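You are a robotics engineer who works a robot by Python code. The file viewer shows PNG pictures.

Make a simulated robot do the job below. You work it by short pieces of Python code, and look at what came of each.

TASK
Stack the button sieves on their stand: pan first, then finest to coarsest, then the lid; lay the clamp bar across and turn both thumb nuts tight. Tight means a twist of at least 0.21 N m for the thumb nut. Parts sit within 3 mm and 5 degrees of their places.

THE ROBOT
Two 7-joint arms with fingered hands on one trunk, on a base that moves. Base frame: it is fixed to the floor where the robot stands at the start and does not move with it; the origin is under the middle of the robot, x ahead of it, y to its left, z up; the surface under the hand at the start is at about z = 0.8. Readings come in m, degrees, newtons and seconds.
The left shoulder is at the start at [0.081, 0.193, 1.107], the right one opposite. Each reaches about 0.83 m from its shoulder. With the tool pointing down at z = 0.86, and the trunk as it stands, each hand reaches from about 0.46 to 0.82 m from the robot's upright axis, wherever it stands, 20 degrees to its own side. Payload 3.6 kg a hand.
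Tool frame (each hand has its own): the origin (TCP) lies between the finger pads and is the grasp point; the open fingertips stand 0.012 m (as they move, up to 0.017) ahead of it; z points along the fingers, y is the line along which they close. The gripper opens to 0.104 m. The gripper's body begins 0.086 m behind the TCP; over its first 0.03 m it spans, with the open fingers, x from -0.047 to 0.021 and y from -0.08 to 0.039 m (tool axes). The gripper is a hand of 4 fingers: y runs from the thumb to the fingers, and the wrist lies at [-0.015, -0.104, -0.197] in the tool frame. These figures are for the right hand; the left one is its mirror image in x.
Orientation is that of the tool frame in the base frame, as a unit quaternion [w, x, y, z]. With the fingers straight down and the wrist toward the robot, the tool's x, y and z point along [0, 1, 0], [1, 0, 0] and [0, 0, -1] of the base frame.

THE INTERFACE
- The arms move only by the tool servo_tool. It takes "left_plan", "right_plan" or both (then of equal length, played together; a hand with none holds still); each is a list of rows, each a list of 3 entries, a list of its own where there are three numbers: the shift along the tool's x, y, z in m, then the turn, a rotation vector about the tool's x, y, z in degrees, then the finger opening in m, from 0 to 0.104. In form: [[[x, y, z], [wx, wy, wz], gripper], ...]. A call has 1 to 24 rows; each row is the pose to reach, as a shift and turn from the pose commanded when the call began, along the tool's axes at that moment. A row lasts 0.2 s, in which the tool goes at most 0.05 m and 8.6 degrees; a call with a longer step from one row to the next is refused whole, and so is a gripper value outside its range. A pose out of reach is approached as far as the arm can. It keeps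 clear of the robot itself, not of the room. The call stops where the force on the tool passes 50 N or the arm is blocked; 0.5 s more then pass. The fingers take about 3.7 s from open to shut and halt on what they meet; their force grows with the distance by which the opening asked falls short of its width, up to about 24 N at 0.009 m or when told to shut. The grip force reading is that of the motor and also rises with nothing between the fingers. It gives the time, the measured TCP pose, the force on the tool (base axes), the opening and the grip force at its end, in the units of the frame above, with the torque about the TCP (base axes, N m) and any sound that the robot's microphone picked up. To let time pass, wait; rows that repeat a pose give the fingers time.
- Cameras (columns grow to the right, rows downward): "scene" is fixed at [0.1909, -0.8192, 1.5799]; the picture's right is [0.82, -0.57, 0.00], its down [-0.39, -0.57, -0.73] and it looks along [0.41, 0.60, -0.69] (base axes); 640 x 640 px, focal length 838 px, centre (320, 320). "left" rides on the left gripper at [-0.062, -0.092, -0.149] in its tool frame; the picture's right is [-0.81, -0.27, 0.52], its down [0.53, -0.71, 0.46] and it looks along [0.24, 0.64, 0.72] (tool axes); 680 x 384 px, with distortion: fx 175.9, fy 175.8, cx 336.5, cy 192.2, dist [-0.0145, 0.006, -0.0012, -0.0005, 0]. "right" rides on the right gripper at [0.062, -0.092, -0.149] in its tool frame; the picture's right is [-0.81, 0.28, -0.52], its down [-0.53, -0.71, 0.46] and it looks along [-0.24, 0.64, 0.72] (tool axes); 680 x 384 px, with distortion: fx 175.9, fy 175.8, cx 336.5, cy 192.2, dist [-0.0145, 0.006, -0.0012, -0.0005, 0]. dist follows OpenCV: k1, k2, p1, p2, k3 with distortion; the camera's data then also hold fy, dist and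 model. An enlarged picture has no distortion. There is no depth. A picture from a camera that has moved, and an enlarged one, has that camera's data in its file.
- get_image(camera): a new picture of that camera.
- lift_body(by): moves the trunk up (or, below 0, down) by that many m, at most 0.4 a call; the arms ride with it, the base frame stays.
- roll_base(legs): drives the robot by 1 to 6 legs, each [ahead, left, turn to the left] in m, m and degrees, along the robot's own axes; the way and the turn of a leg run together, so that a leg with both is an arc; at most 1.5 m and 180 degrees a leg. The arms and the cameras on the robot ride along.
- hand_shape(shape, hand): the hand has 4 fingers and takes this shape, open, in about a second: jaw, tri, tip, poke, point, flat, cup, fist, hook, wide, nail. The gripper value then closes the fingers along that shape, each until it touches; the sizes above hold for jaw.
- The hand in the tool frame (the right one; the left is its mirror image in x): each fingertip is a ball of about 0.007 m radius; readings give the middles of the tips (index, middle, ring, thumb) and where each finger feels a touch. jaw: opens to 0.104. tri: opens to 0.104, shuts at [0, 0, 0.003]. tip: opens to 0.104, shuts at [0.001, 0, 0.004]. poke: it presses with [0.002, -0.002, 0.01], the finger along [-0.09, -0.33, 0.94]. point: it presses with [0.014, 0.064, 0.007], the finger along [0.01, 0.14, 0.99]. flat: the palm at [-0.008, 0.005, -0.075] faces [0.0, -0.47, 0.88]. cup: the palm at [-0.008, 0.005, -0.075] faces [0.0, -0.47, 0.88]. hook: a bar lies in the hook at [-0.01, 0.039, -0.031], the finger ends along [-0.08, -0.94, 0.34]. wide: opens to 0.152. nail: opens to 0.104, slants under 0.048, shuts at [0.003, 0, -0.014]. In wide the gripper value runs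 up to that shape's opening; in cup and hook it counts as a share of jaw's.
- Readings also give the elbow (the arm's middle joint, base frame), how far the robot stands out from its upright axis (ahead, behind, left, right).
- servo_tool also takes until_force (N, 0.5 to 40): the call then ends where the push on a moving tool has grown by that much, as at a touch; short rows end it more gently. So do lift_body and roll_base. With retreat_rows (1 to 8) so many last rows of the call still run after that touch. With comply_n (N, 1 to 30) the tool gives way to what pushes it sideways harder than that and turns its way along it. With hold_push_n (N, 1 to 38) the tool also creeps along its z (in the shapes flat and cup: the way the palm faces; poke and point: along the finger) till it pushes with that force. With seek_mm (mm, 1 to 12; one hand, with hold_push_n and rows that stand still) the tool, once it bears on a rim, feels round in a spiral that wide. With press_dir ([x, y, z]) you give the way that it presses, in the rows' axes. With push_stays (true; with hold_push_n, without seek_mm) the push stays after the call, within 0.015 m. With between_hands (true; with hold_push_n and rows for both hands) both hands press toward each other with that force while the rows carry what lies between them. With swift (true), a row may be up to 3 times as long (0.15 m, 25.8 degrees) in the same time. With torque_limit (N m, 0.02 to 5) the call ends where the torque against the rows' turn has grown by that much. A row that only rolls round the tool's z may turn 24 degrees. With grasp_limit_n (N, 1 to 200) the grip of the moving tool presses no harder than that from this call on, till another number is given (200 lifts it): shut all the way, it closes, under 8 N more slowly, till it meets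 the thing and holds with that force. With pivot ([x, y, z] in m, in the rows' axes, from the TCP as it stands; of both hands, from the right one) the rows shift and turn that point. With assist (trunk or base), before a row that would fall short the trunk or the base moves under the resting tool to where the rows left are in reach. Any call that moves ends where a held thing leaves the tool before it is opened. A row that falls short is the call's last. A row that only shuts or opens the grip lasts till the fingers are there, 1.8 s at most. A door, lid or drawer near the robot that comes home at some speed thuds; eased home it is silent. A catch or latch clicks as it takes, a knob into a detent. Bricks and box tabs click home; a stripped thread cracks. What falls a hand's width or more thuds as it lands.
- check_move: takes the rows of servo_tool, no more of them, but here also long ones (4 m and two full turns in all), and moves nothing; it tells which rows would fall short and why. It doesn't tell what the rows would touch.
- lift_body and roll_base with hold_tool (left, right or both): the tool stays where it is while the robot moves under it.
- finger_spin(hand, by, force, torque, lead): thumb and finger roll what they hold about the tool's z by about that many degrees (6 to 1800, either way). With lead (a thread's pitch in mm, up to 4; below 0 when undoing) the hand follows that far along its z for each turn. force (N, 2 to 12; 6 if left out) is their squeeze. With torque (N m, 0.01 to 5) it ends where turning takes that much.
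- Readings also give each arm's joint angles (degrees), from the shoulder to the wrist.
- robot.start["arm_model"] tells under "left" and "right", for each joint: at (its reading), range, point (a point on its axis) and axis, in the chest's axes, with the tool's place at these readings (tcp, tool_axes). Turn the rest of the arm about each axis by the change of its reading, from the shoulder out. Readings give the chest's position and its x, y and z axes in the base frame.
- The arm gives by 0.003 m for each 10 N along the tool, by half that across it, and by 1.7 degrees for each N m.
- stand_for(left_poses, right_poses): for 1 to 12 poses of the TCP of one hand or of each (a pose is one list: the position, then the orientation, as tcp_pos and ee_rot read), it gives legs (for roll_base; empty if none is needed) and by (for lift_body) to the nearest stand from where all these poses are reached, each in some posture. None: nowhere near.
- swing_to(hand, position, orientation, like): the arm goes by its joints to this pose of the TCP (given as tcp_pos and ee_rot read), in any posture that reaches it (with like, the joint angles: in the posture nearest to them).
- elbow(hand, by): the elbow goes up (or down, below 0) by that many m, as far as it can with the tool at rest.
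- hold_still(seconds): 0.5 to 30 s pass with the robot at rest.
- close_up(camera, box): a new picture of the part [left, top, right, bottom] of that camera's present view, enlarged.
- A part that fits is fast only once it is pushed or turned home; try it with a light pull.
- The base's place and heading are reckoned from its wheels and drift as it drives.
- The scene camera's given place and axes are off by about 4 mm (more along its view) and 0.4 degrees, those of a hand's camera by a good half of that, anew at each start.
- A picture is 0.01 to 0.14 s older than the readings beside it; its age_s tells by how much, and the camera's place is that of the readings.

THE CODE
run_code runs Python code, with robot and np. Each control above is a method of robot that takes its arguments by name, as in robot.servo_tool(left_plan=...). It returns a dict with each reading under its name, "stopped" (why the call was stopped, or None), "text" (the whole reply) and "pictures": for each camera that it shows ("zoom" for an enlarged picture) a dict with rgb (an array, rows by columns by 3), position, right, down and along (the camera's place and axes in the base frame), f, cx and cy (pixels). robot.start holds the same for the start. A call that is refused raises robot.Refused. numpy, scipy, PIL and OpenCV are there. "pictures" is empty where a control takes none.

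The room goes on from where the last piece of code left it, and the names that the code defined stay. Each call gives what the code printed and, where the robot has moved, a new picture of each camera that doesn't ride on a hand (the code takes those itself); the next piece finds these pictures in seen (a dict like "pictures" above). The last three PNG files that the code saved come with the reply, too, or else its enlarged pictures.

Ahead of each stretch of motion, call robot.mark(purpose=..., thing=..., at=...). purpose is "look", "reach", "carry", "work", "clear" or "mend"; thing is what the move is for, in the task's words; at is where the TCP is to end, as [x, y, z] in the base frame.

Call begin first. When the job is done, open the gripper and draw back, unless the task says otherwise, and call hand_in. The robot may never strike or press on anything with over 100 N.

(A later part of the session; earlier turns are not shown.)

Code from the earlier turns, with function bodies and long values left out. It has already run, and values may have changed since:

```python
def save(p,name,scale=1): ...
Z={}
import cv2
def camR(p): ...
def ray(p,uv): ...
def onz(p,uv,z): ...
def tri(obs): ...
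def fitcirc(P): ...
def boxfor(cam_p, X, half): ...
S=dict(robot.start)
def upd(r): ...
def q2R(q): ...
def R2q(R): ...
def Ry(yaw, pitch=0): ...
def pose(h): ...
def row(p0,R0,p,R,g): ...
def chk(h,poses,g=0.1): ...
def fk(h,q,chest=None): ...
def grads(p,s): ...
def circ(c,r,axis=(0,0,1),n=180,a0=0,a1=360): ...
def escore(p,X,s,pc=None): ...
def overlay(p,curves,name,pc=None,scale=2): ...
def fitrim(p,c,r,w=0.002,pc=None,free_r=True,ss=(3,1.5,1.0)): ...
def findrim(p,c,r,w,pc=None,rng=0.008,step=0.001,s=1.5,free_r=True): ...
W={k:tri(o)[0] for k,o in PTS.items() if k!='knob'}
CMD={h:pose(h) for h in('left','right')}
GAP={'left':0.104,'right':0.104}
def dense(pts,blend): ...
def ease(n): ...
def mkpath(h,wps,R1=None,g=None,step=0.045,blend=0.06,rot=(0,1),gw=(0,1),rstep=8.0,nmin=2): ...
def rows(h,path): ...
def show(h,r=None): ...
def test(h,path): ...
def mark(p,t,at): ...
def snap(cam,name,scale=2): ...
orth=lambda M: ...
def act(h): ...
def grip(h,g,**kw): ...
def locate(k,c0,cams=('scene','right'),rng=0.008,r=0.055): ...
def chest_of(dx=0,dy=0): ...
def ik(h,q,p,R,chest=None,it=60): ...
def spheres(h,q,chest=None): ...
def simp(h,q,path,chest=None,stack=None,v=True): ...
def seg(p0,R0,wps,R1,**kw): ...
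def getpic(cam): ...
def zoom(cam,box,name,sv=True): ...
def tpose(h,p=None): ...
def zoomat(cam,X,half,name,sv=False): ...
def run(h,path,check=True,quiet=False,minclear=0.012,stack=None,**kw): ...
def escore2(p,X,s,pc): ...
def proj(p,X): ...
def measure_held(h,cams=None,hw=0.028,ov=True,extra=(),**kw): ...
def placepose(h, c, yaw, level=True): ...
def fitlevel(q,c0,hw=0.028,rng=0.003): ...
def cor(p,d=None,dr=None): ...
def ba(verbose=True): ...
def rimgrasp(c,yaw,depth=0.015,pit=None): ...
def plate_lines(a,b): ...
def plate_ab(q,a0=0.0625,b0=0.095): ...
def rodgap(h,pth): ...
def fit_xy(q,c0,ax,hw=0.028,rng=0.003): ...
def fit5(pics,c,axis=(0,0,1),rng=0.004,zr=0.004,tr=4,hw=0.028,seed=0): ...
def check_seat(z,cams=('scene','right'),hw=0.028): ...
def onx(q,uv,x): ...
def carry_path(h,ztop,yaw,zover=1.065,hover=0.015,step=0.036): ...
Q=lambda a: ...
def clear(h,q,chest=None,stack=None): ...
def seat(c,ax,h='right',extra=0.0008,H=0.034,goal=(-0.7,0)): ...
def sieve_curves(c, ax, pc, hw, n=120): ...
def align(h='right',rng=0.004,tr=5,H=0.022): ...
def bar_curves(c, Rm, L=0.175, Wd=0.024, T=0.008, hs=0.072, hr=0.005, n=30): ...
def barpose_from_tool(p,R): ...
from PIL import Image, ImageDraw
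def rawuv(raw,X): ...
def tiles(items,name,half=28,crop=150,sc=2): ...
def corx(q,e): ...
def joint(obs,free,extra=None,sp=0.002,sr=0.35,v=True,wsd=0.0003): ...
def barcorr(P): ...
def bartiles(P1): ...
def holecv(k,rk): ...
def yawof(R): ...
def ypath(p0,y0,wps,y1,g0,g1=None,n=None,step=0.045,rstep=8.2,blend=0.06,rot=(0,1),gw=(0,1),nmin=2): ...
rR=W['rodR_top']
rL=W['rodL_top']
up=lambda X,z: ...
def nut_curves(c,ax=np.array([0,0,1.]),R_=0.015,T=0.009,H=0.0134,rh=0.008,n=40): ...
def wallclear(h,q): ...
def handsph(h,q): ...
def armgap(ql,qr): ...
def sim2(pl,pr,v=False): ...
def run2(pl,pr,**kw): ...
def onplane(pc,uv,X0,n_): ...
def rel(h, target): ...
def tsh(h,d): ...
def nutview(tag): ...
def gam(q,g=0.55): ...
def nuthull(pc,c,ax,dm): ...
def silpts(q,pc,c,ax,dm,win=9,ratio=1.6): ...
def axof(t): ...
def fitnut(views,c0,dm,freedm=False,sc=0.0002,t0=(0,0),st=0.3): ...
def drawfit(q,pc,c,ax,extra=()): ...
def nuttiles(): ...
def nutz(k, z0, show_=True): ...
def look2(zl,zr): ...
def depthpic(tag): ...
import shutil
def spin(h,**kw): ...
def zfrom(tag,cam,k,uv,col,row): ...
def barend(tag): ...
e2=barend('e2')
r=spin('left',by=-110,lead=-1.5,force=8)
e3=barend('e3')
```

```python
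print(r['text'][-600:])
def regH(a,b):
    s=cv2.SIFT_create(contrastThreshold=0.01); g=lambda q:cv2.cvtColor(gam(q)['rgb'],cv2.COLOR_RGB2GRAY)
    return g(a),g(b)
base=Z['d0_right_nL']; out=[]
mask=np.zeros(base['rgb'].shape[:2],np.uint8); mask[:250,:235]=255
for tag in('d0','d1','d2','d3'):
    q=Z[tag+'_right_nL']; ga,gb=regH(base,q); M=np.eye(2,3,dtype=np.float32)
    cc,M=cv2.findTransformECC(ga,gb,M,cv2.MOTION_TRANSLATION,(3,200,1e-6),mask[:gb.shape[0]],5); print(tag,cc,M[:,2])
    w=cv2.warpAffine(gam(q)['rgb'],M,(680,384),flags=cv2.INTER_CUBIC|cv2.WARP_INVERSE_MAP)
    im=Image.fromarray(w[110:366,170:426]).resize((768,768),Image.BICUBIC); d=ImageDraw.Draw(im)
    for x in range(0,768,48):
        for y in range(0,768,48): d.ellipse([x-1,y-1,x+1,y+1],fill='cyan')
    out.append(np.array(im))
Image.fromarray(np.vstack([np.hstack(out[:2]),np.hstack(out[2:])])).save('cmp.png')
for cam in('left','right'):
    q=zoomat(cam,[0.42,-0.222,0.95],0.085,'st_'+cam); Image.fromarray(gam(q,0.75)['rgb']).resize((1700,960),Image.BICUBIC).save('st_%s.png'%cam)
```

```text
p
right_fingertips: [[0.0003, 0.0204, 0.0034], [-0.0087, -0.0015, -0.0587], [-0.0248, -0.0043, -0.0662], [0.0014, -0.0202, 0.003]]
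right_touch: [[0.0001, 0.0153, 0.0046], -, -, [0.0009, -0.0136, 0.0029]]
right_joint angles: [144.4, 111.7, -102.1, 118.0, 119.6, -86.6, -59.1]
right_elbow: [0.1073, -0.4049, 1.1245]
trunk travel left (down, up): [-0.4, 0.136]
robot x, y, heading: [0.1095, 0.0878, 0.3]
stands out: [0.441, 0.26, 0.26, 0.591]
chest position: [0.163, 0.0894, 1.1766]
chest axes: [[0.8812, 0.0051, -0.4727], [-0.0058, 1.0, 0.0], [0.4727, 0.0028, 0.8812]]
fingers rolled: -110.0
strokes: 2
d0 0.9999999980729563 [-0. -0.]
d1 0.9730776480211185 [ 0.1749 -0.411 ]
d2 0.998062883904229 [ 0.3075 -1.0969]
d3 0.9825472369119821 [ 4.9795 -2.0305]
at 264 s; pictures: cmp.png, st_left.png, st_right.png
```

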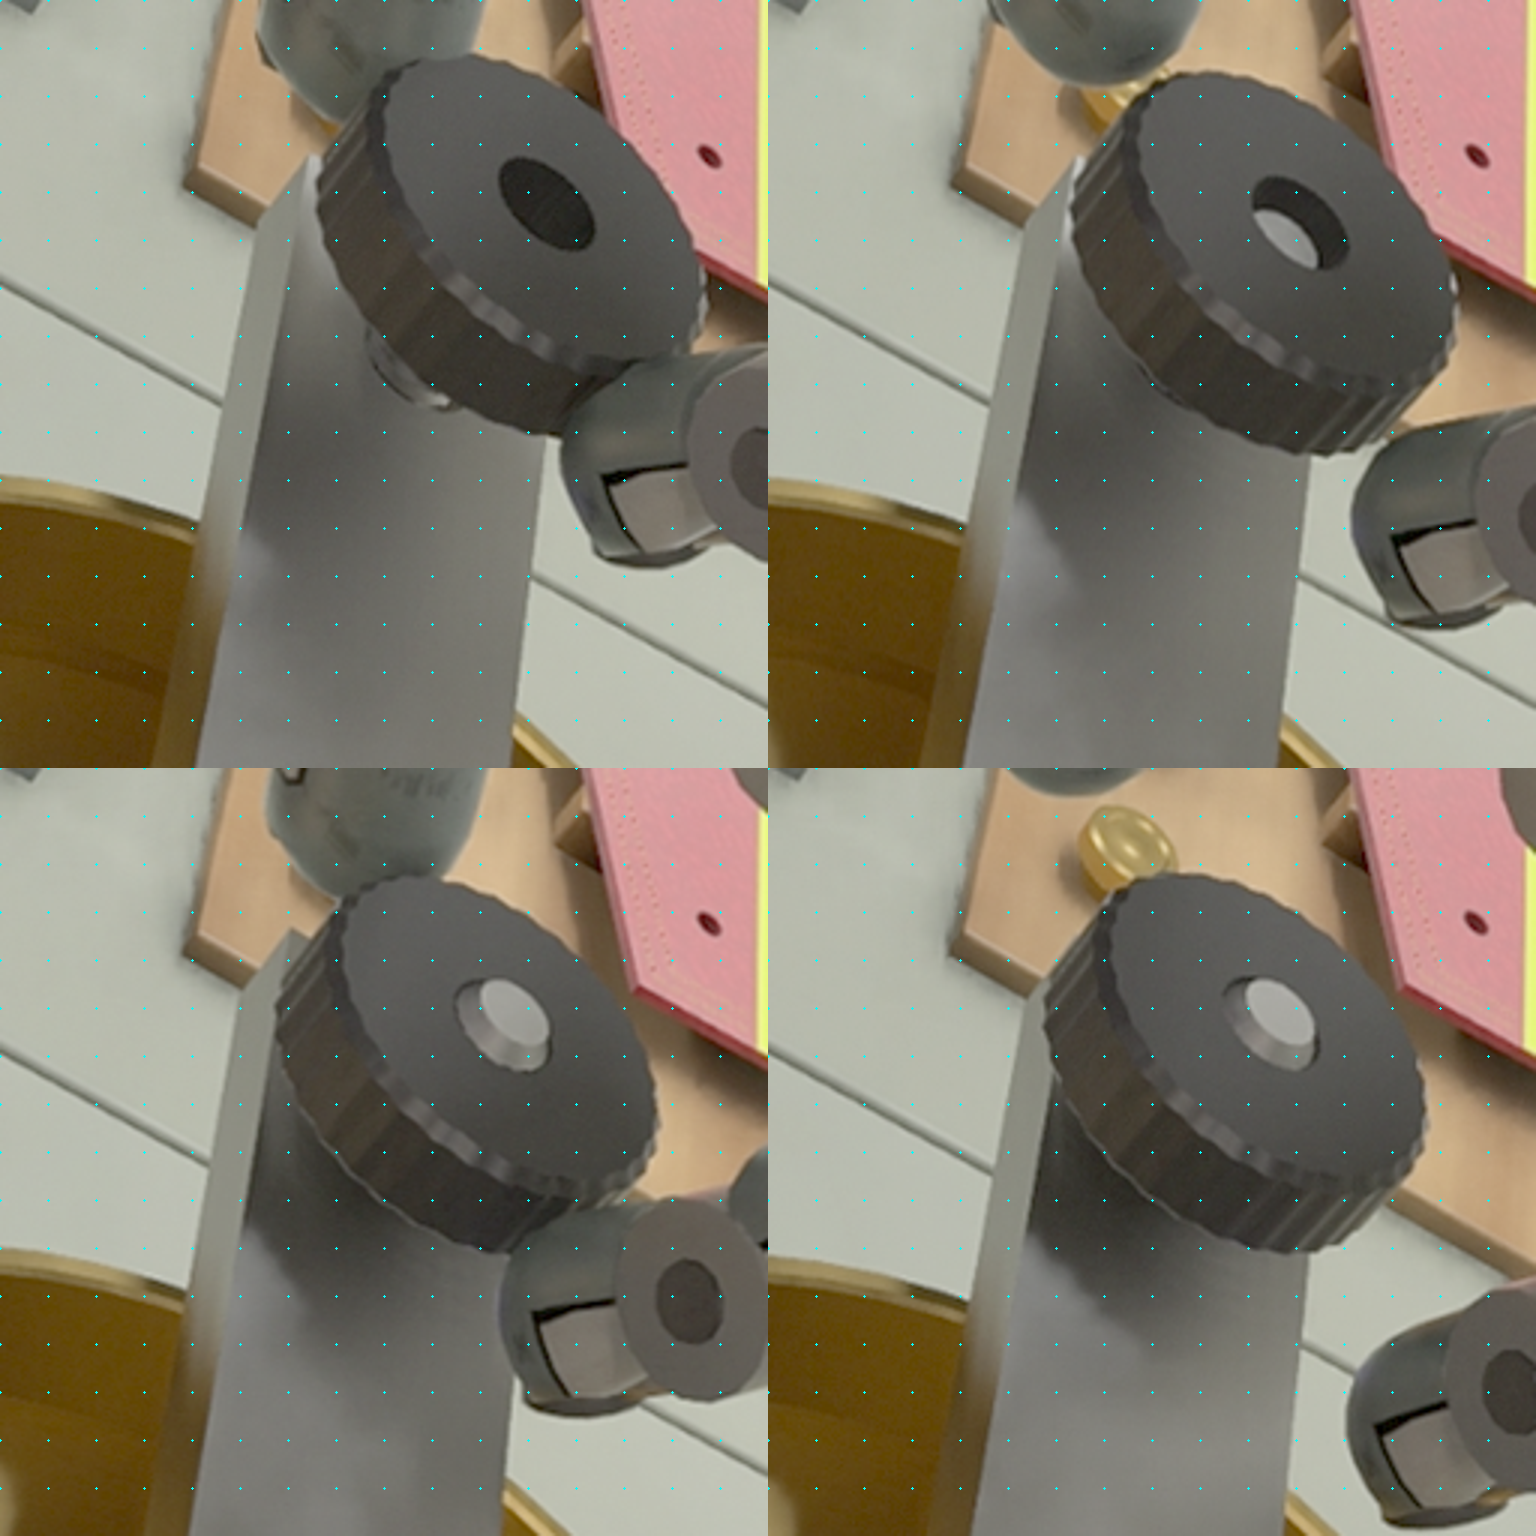

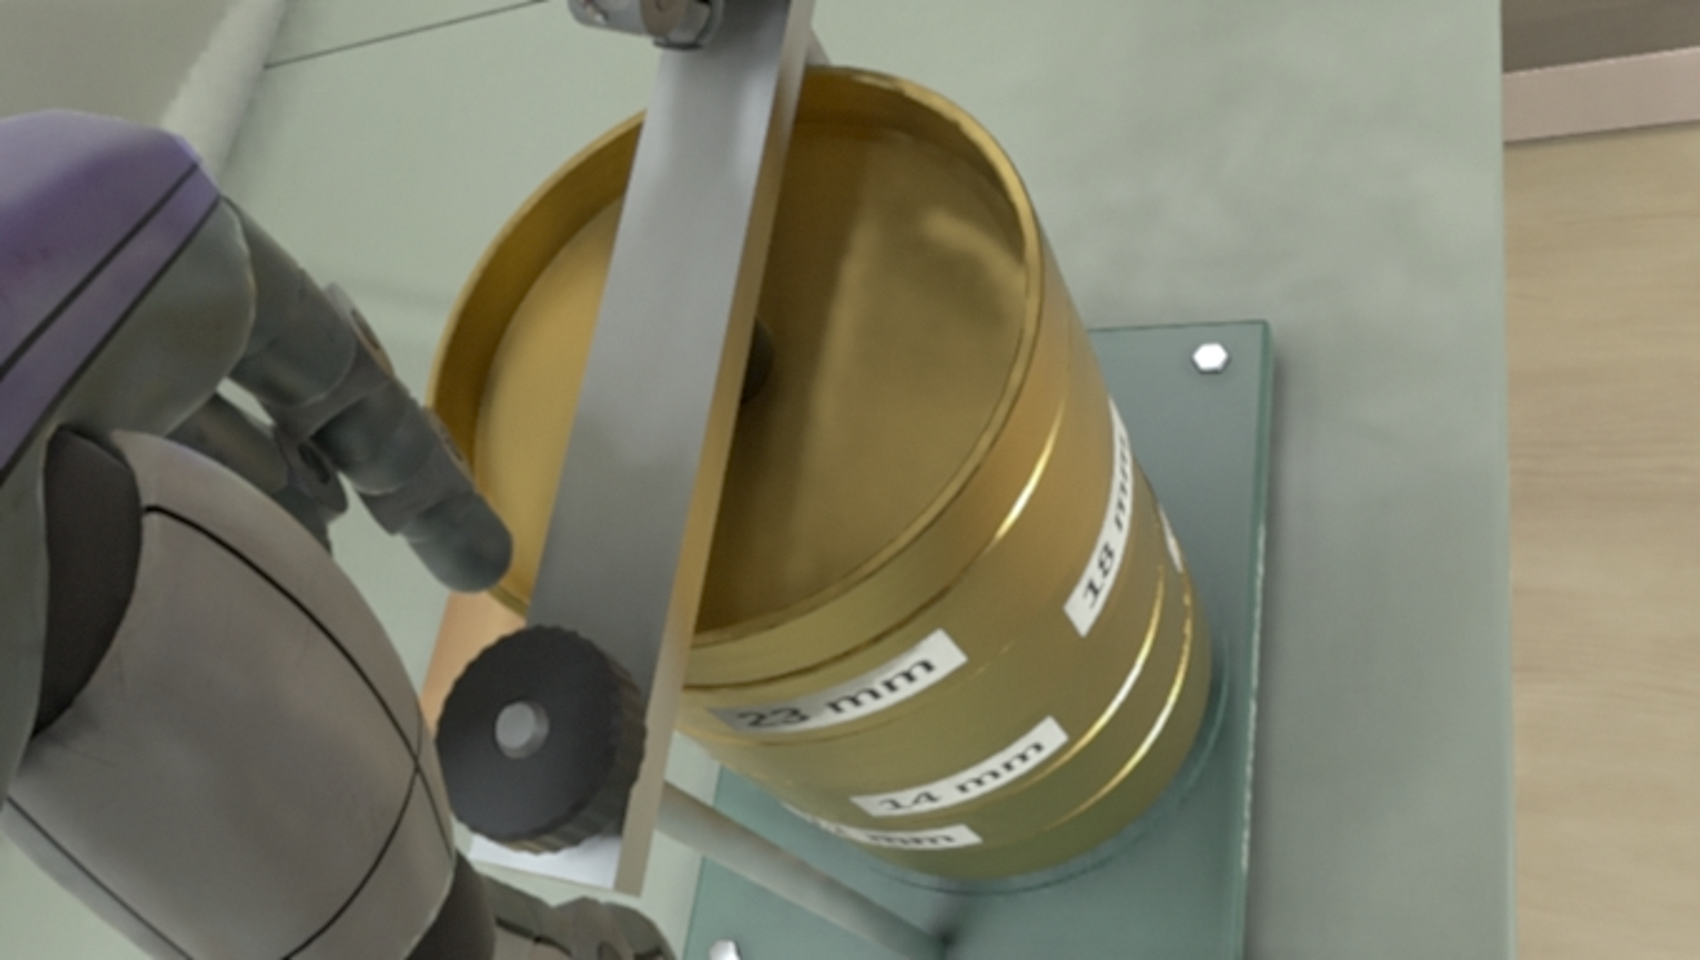

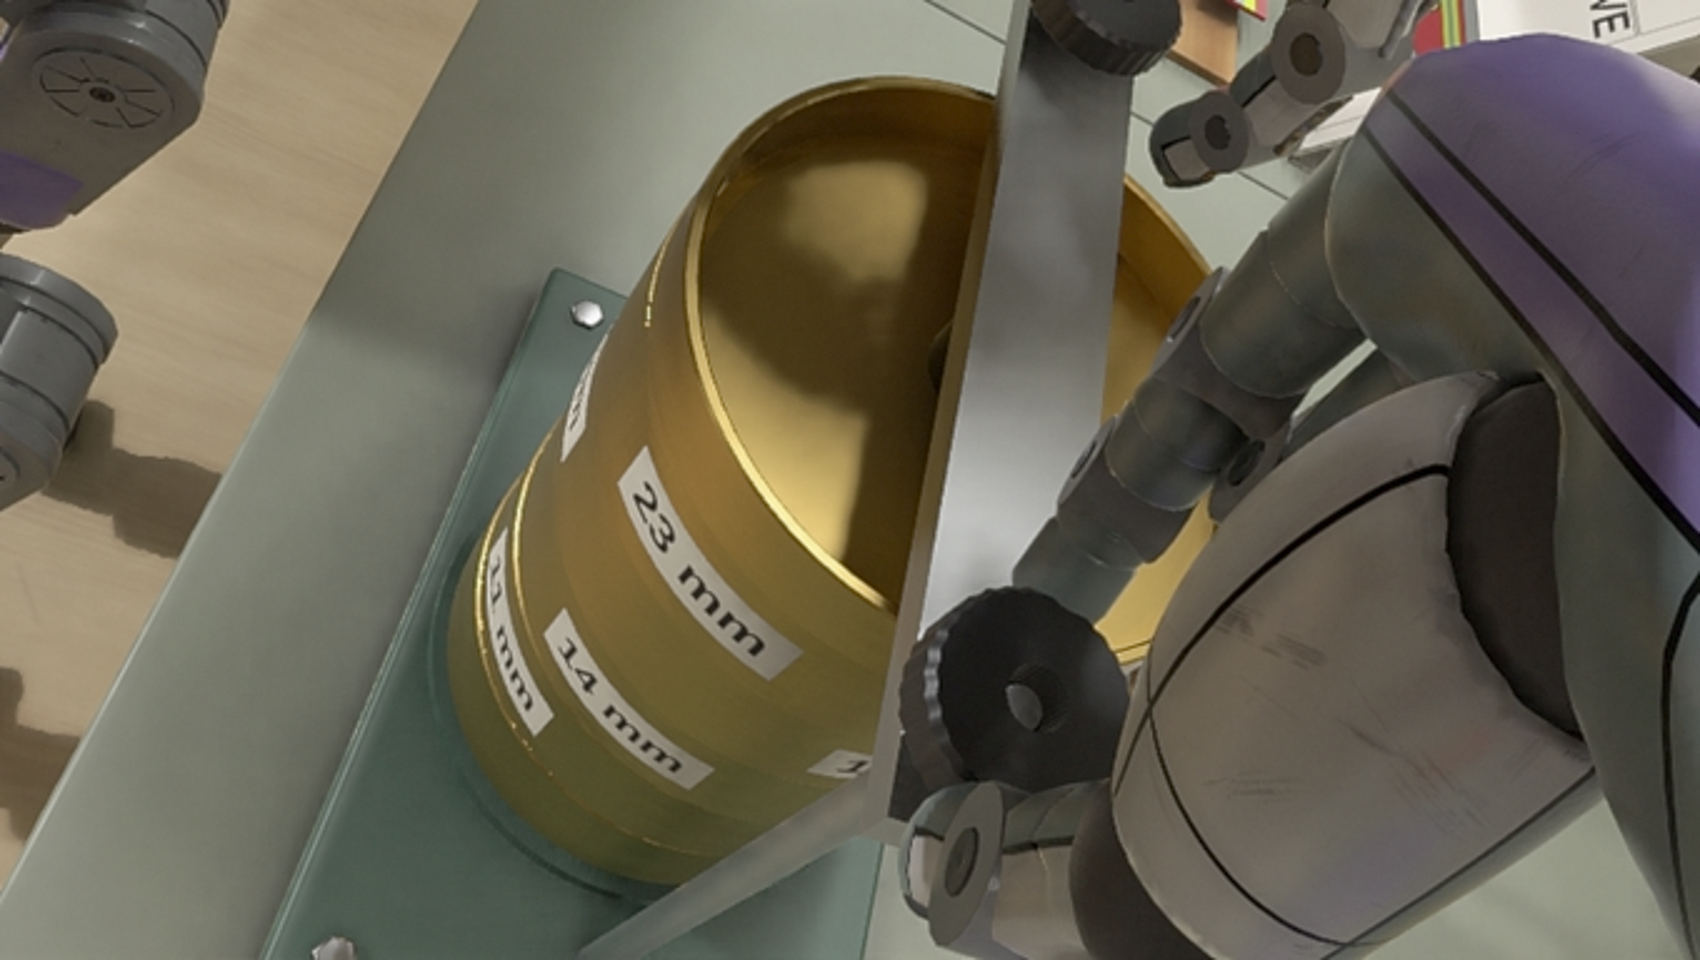

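```python
def rod_in_tool(h,q,px):
    p,R=tpose(h); z=0.9954+(p[2]-S[h+'_tcp_pos'][2])/2
    X=onz(cor(q),px,z); return R.T@(X-p)
h='left'; t_=rod_in_tool(h,Z['d3_left_nL'],np.array([356,378])/2+[148,0]); print(t_)
p,R=tpose(h); print(np.degrees(R[:2,2]))
cL=p+R@t_   # rod top in the frame of CMD
def onrod(c,yaw,z,off=(0,-0.0005)): return up(c-Ry(yaw)@np.array([*off,0]),z)
def twist(h,c,y0,y1,z0,z1,g0,g1=None,step=8.0,off=(0,-0.0005),eased=True):
    g1=g0 if g1 is None else g1
    for n in range(2,25):
        u=ease(n) if eased else np.arange(1,n+1)/n
        if np.diff(np.r_[0,u]).max()*abs(y1-y0)<=step: break
    return [(onrod(c,y0+(y1-y0)*a,z0+(z1-z0)*a,off),Ry(y0+(y1-y0)*a),g0+(g1-g0)*a) for a in u]
zg=cL[2]-0.0016
pa=twist(h,cL,yawof(R),-130,p[2],zg,0.051,0.038); sim2(pa,None)
pb=twist(h,cL,-130,-25,zg,zg+0.0004,0.0); sim2(pa[1::2]+pb,None); print(len(pa),len(pb))
```

```text
[ 0.0008 -0.001   0.0004]
[0.8576 0.8244]
armgap wall clL clR errL errR [ 0.033  0.349  0.08   0.086 -0.     0.   ] [114.  -9. -81.  82. 109. -70. -42.] [ 144.  112. -102.  118.  120.  -87.  -59.]
every row is in reach
left fingertips at the last pose, as now bent (base frame): [[0.41, -0.176, 0.989], [0.441, -0.153, 1.04], [0.455, -0.161, 1.049], [0.453, -0.124, 0.99]]
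armgap wall clL clR errL errR [ 0.033  0.349  0.079  0.086 -0.     0.   ] [132. -16. -93. 105.  64. -86. 100.] [ 144.  112. -102.  118.  120.  -87.  -59.]
every row is in reach
left fingertips at the last pose, as now bent (base frame): [[0.462, -0.164, 0.99], [0.432, -0.14, 1.041], [0.436, -0.125, 1.05], [0.401, -0.136, 0.991]]
11 16
at 264 s; pictures: scene
```

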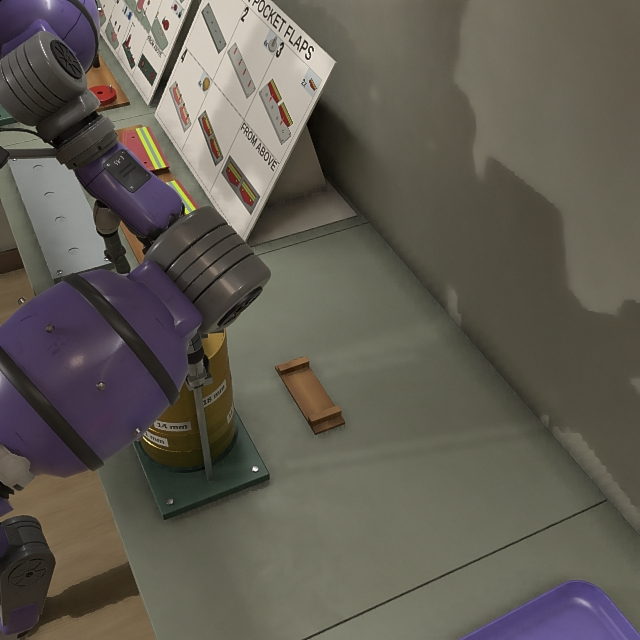

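```python
zg=cL[2]-0.0005; y0=yawof(R)
pa=[(onrod(cL,y0,zg),Ry(y0),0.045),(onrod(cL,y0,zg),Ry(y0),0.0)]
r=run(h,pa,check=False,grasp_limit_n=16); print(S['left_fingertips'])
depthpic('d4')
pb=twist(h,cL,y0,-28,zg,zg+0.0001,0.0,step=5)
r=run(h,pb,check=False,torque_limit=0.4); print(S['left_fingertips'])
depthpic('d5'); e5=barend('e5'); Image.fromarray(np.hstack([e3,e5])).save('ends.png')
def cmp4(tags):
    out=[]
    for tag in tags:
        q=Z[tag+'_right_nL']; ga,gb=regH(base,q); M=np.eye(2,3,dtype=np.float32)
        cc,M=cv2.findTransformECC(ga,gb,M,cv2.MOTION_TRANSLATION,(3,200,1e-6),mask[:gb.shape[0]],5)
        w=cv2.warpAffine(gam(q)['rgb'],M,(680,384),flags=cv2.INTER_CUBIC|cv2.WARP_INVERSE_MAP)
        im=Image.fromarray(w[110:366,170:426]).resize((768,768),Image.BICUBIC); d=ImageDraw.Draw(im)
        for x in range(0,768,48):
            for y in range(0,768,48): d.ellipse([x-1,y-1,x+1,y+1],fill='cyan')
        out.append(np.array(im))
    Image.fromarray(np.hstack(out)).save('cmp.png')
cmp4(['d4','d5'])
```

```text
t 266.2 stopped: None | tcp [ 0.4319 -0.1509  0.9941] err mm [-1.   0.4 -0.9] rot err [-0.14 -0.39  0.27] F [0.6, -0.7, 0.1] T [-0.08, -0.03, -0.02] gap 0.0238 grip 16.0
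   elbow [0.4837, 0.224, 1.2068] q [125.3, -5.9, -90.4, 108.5, 64.7, -65.2, 59.3] chest [0.1631, 0.0894, 1.1765]
    {'left_touch': [[-0.0011, 0.0137, 0.0042], None, None, [-0.0011, -0.0144, 0.0026]], 'right_touch': [[-0.0001, 0.0148, 0.004], None, None, [0.0002, -0.0138, 0.003]], "left joints allow a turn about the tool's z of": [100.0, -50.0]}
   actual [ 0.432  -0.1514  0.9942] err mm [-0.9 -0.1 -0.8] rot [-0.14 -0.34  0.02]
[[-0.0023, 0.018, 0.0032], [0.0094, -0.0034, -0.0524], [0.0255, -0.0066, -0.061], [0.0003, -0.0197, 0.0028]]
t 268.5 stopped: None | tcp [ 0.4322 -0.1509  0.9954] err mm [-0.9  0.2  0.3] rot err [-0.29 -0.18  0.01] F [0.7, -0.6, 0.3] T [0.0, 0.0, -0.02] gap 0.0225 grip 16.2
   elbow [0.4695, 0.1752, 1.2166] q [128.2, -15.4, -90.7, 106.4, 61.0, -87.0, 96.1] chest [0.1628, 0.0904, 1.1757]
    {'left_touch': [[0.0001, 0.0138, 0.0042], None, None, [-0.0022, -0.0152, 0.0032]], 'right_touch': [[0.0002, 0.0146, 0.0038], None, None, [0.0007, -0.015, 0.0035]], "left joints allow a turn about the tool's z of": [140.0, -10.0]}
   actual [ 0.4325 -0.1512  0.9951] err mm [-0.6 -0.1 -0. ] rot [-0.23 -0.15 -0.08]
[[-0.0006, 0.0182, 0.0041], [0.0091, -0.0026, -0.0582], [0.0248, -0.0052, -0.0643], [-0.0016, -0.0201, 0.0026]]
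at 268 s; pictures: scene, nuts4.png, ends.png, cmp.png
```

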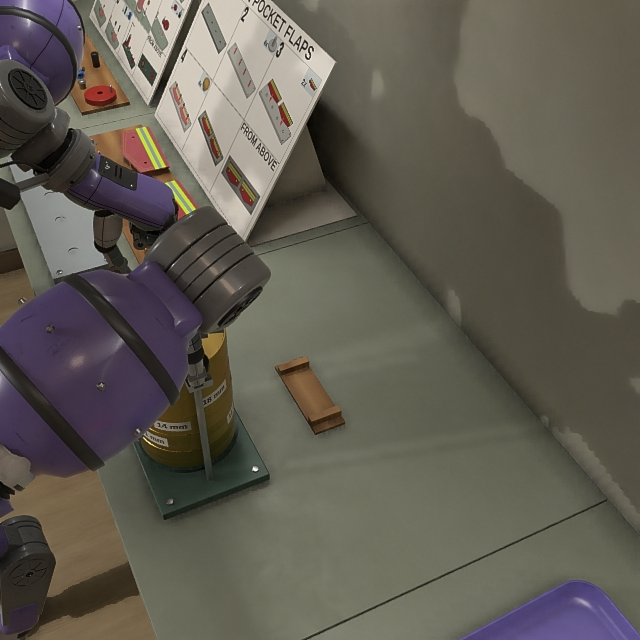

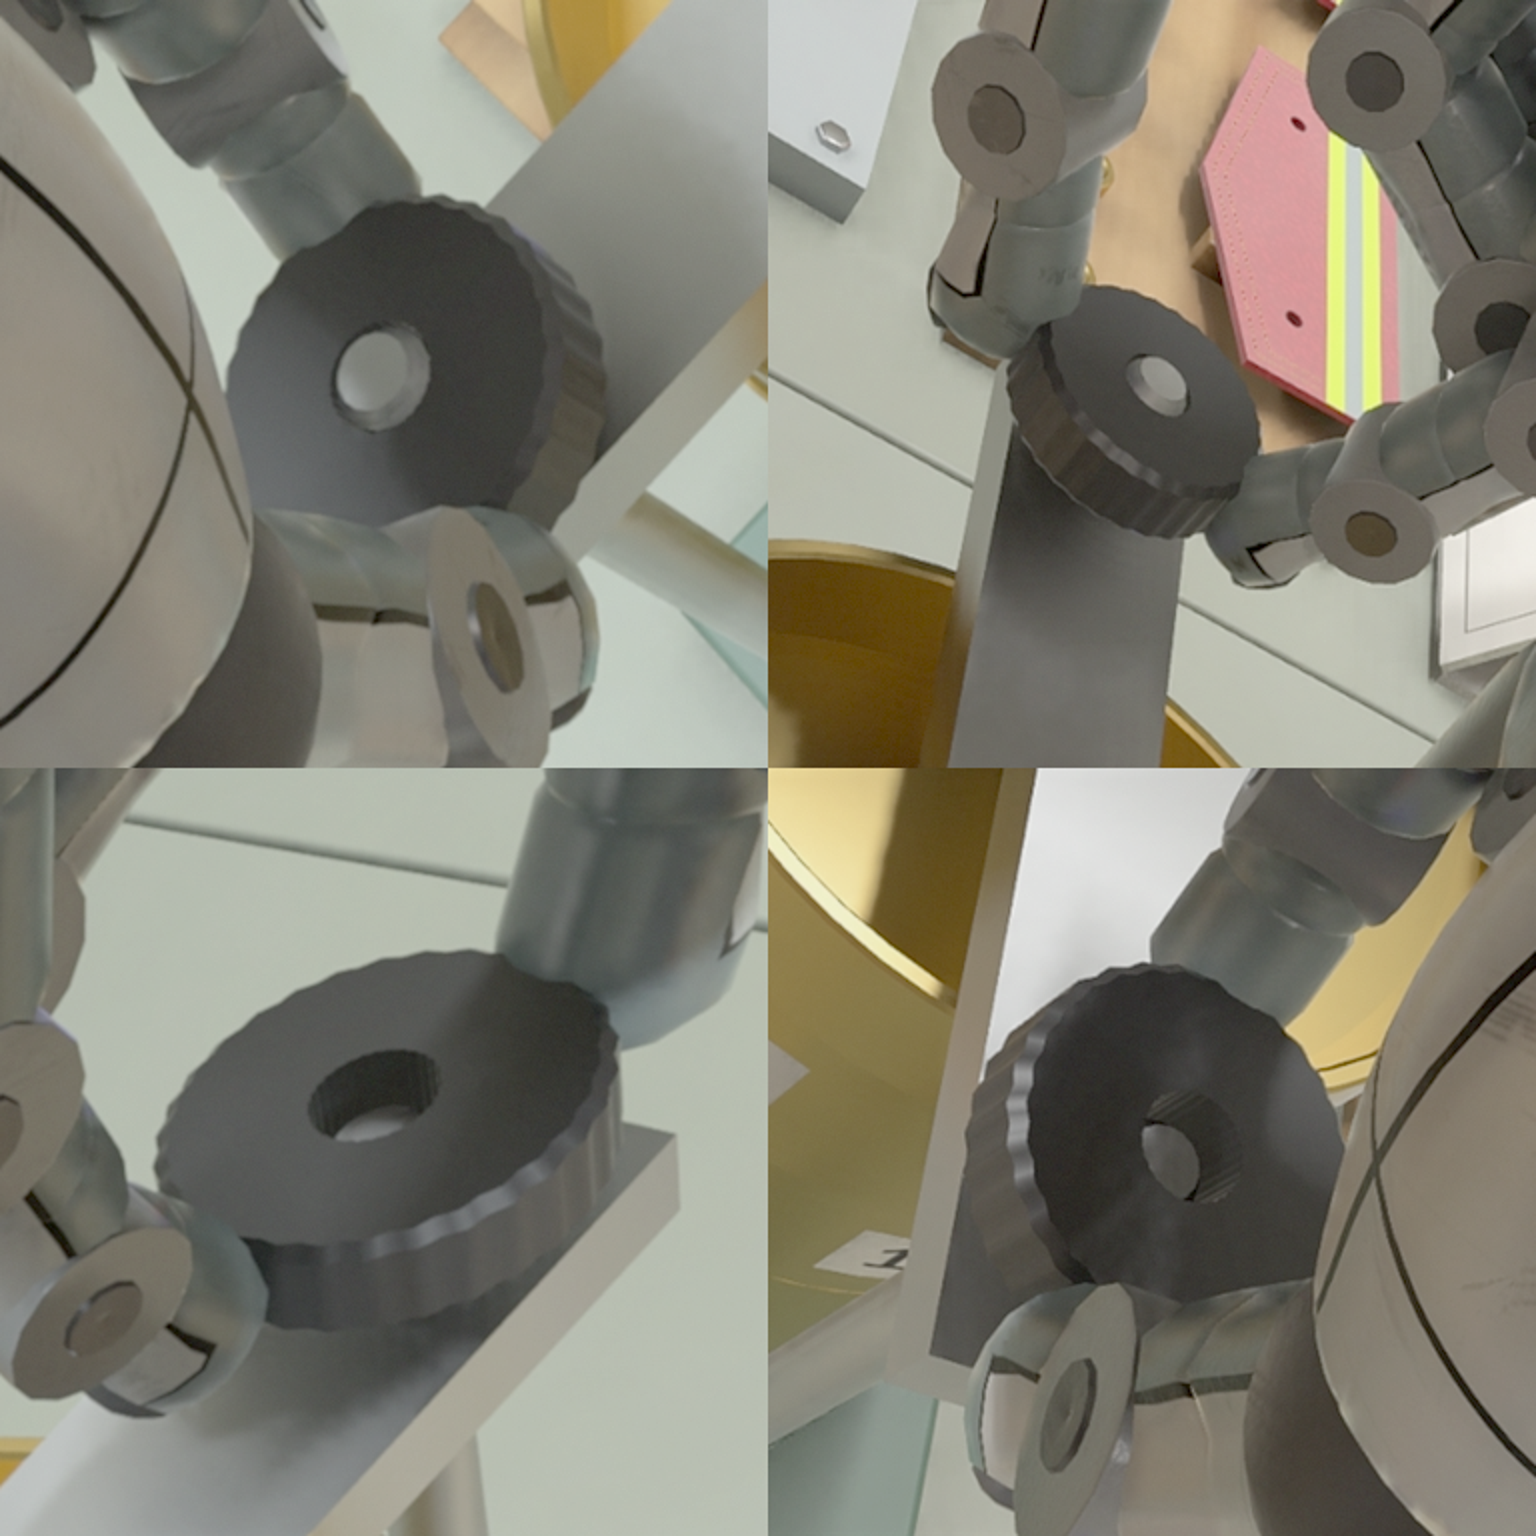

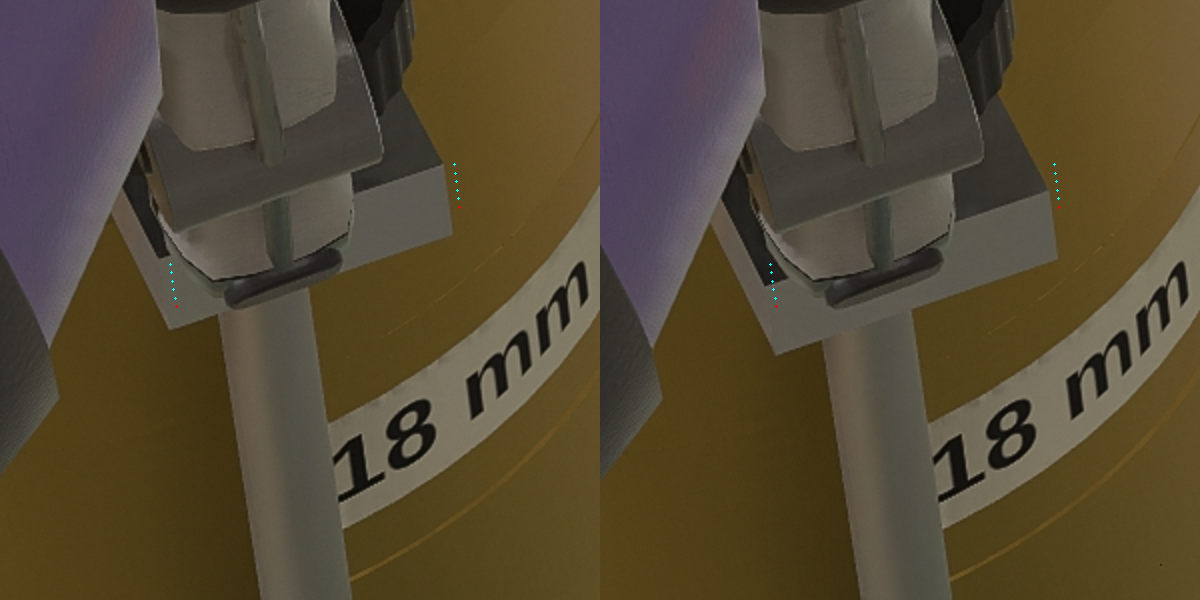

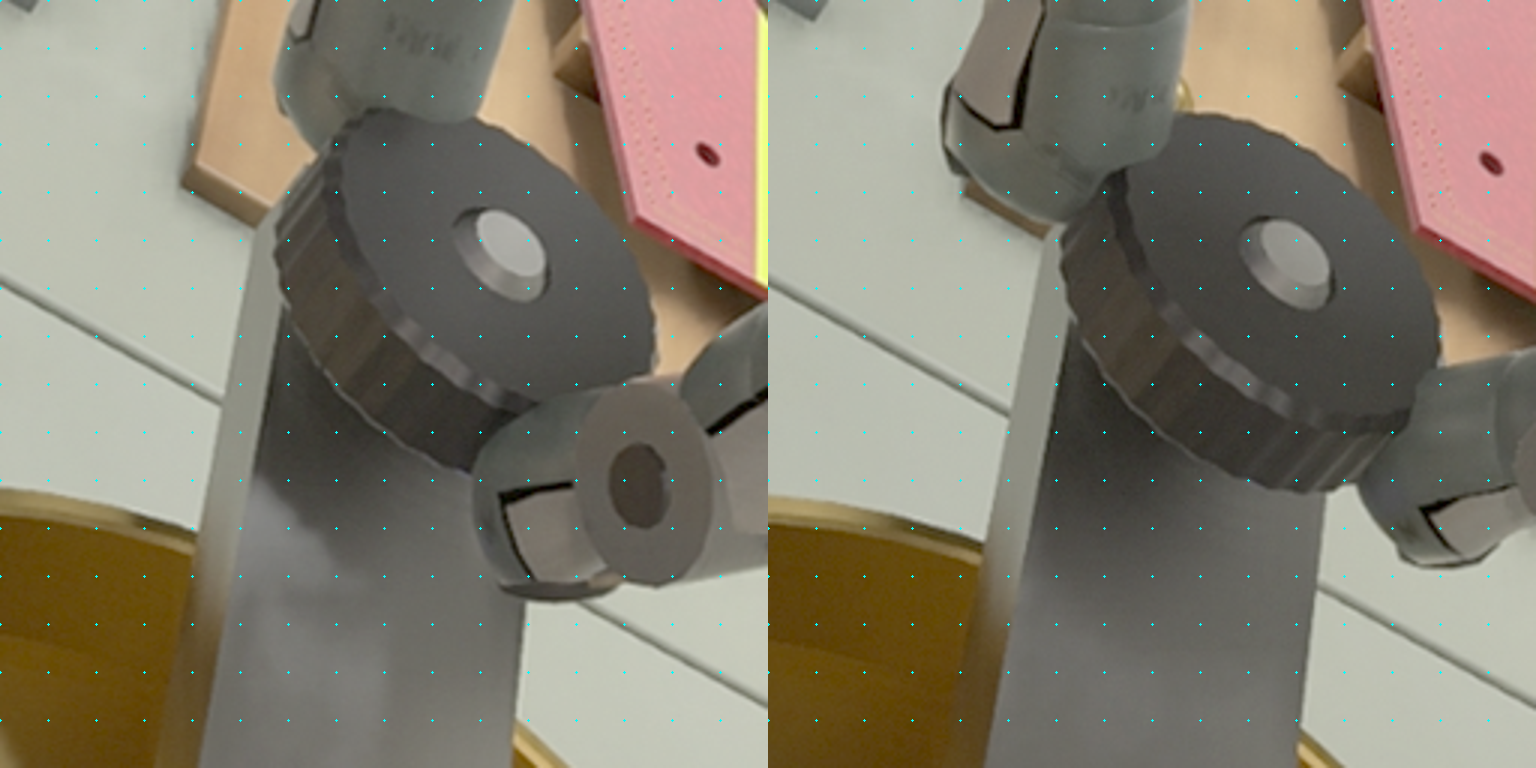

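```python
r=spin('left',by=-28,force=8); print(r['stopped'])
depthpic('d6'); e6=barend('e6'); Image.fromarray(np.hstack([e5,e6])).save('ends.png')
```

```text
t: 273.4
left_tcp_pos: [0.4324, -0.1491, 0.9924]
left_ee_rot: [0.002, 0.857, 0.515, 0.0]
left_contact_force: [0.1, 0.0, -0.6]
left_torque: [-0.02, 0.0, -0.03]
left_finger_gap: 0.0302
left_grip_force: 0.1
left_shape: tip
left_fingertips: [[-0.009, 0.0213, 0.0043], [0.0091, -0.0037, -0.0523], [0.025, -0.0052, -0.0596], [0.0079, -0.0221, 0.0027]]
left_joint angles: [128.1, -15.4, -90.8, 106.4, 60.9, -87.0, 96.1]
left_elbow: [0.4695, 0.1752, 1.2166]
fingers rolled: -28.0
strokes: 2
yaw -28.113658519716477 [ 0.4326 -0.1511  0.9932]
None
at 273 s; pictures: scene, nuts4.png, ends.png
```

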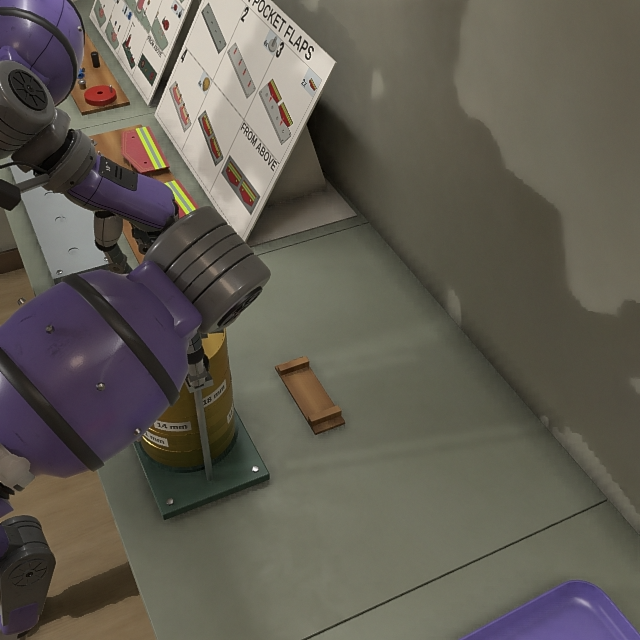

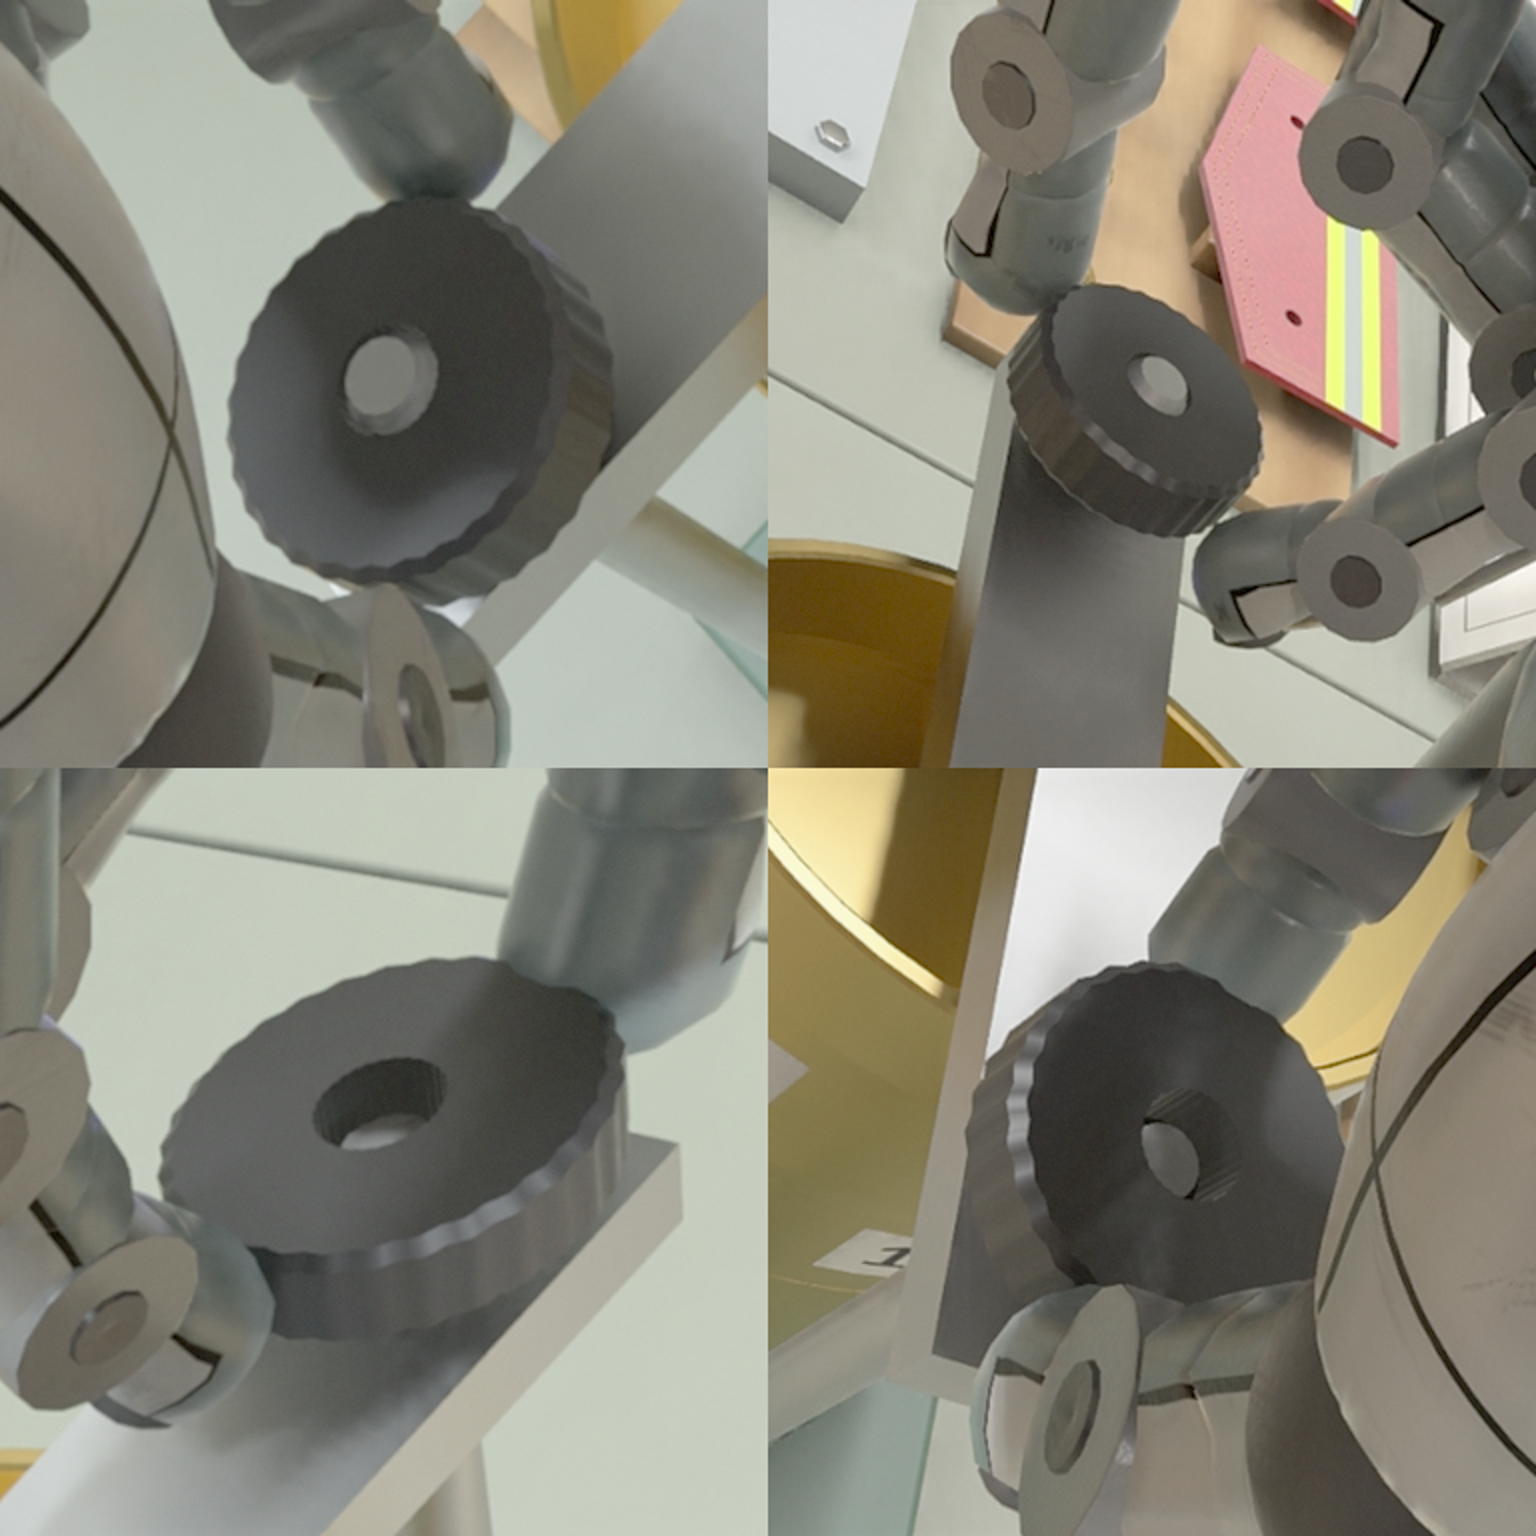

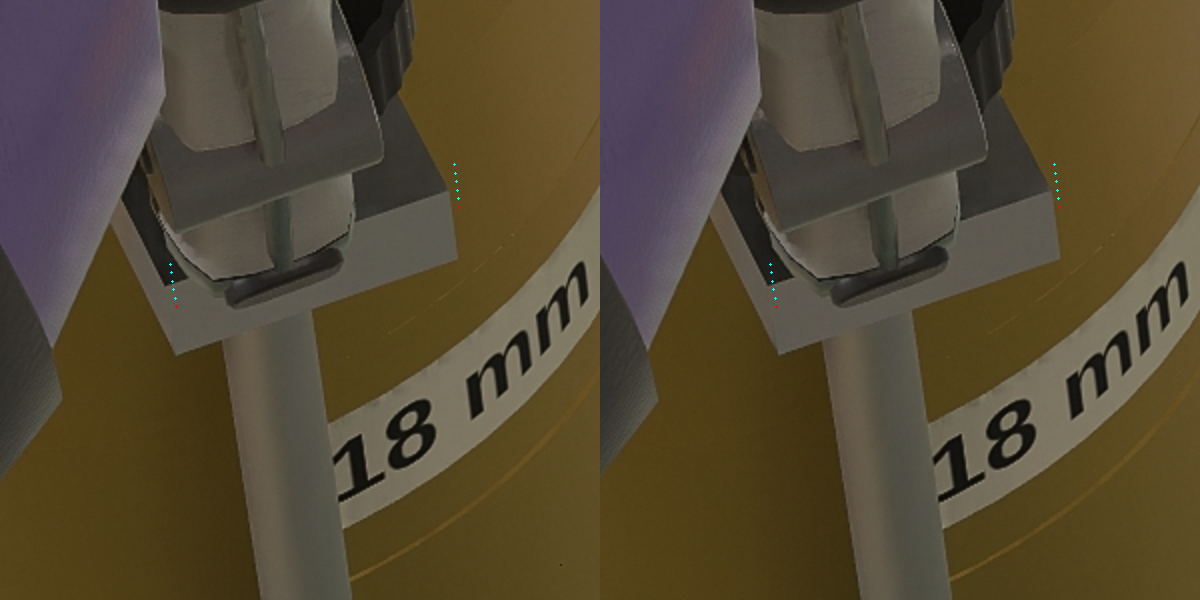

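```python
items=[('left','bolt_nl',W['bolt_nl']),('left','bolt_nr',W['bolt_nr']),('right','bolt_nr',W['bolt_nr']),('right','bolt_fr',W['bolt_fr']),
('right','bolt_nl',W['bolt_nl']),('left','rodL_top',W['rodL_top']),('right','rodL_top',W['rodL_top']),('left','nR',up(rR,0.9995)),
('right','nR',up(rR,0.9995)),('left','cRn',W['cRn']),('right','cRn',W['cRn']),('scene','cRn',W['cRn'])]
bk,TL=tiles(items,'tl1')
```

```text
at 273 s; pictures: tl1.png
```

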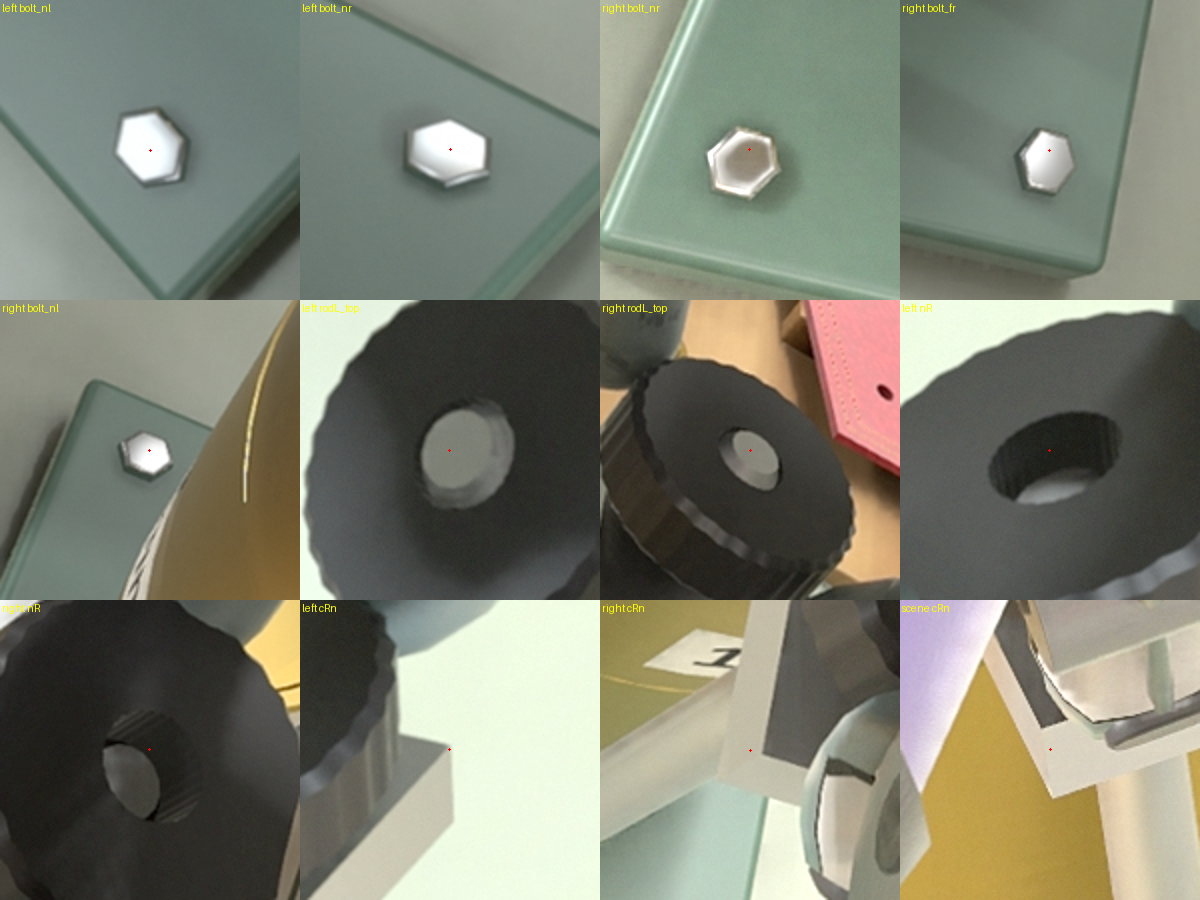

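```python
ob=[(c,k,bk(c,k,uv)) for c,k,uv in(('left','bolt_nl',(149,145.5)),('left','bolt_nr',(447,151)),('right','bolt_nr',(744.5,162.5)),('right','bolt_fr',(1048,161)),('right','bolt_nl',(148,453)),('left','rodL_top',(456.5,450)),('right','rodL_top',(756,453)),('left','nR',(1055,457.5)),('right','nR',(152.5,766)),('left','cRn',(450.5,745.5)),('right','cRn',(761.5,755)),('scene','cRn',(1043,727)))]
E,P=joint(ob,{'nR':up(rR,0.9995),'cRn':W['cRn']},wsd=0.00015,extra=lambda P,E:list((P['nR']-W['rodR_top'])[:2]/0.0003))
```

```text
left [0.2 0.1 1.2] [-0.01  0.14  0.12]
right [ 0.4  2.1 -1.1] [-0.08 -0.01  0.02]
bolt_fr [ 0.4565 -0.3116  0.8139] d [-0.  0.  0.] sd [0.1 0.1 0.1]
bolt_nl [ 0.3837 -0.1322  0.8139] d [-0.  0.  0.] sd [0.1 0.1 0.1]
bolt_nr [ 0.3579 -0.2959  0.8139] d [ 0. -0. -0.] sd [0.1 0.1 0.1]
cRn [ 0.3953 -0.3065  0.9838] d [-0.1  0.7  2. ] sd [0.2 0.2 0.3]
nR [ 0.4087 -0.293   0.9996] d [-0.   0.1  0.1] sd [0.2 0.2 0.3]
rodL_top [ 0.4311 -0.1508  0.9954] d [ 0. -0.  0.] sd [0.1 0.1 0.1]
res [-0.   0.1  0.1  0.1 -0.1 -0.5  0.1  0.3  0.   0.2  0.   0.  -0.3  0.   0.1  0.1  0.2  0.1 -0.2 -0.2  0.  -0.1 -0.1  0.3]
at 273 s; pictures: none, as the robot has not moved
```

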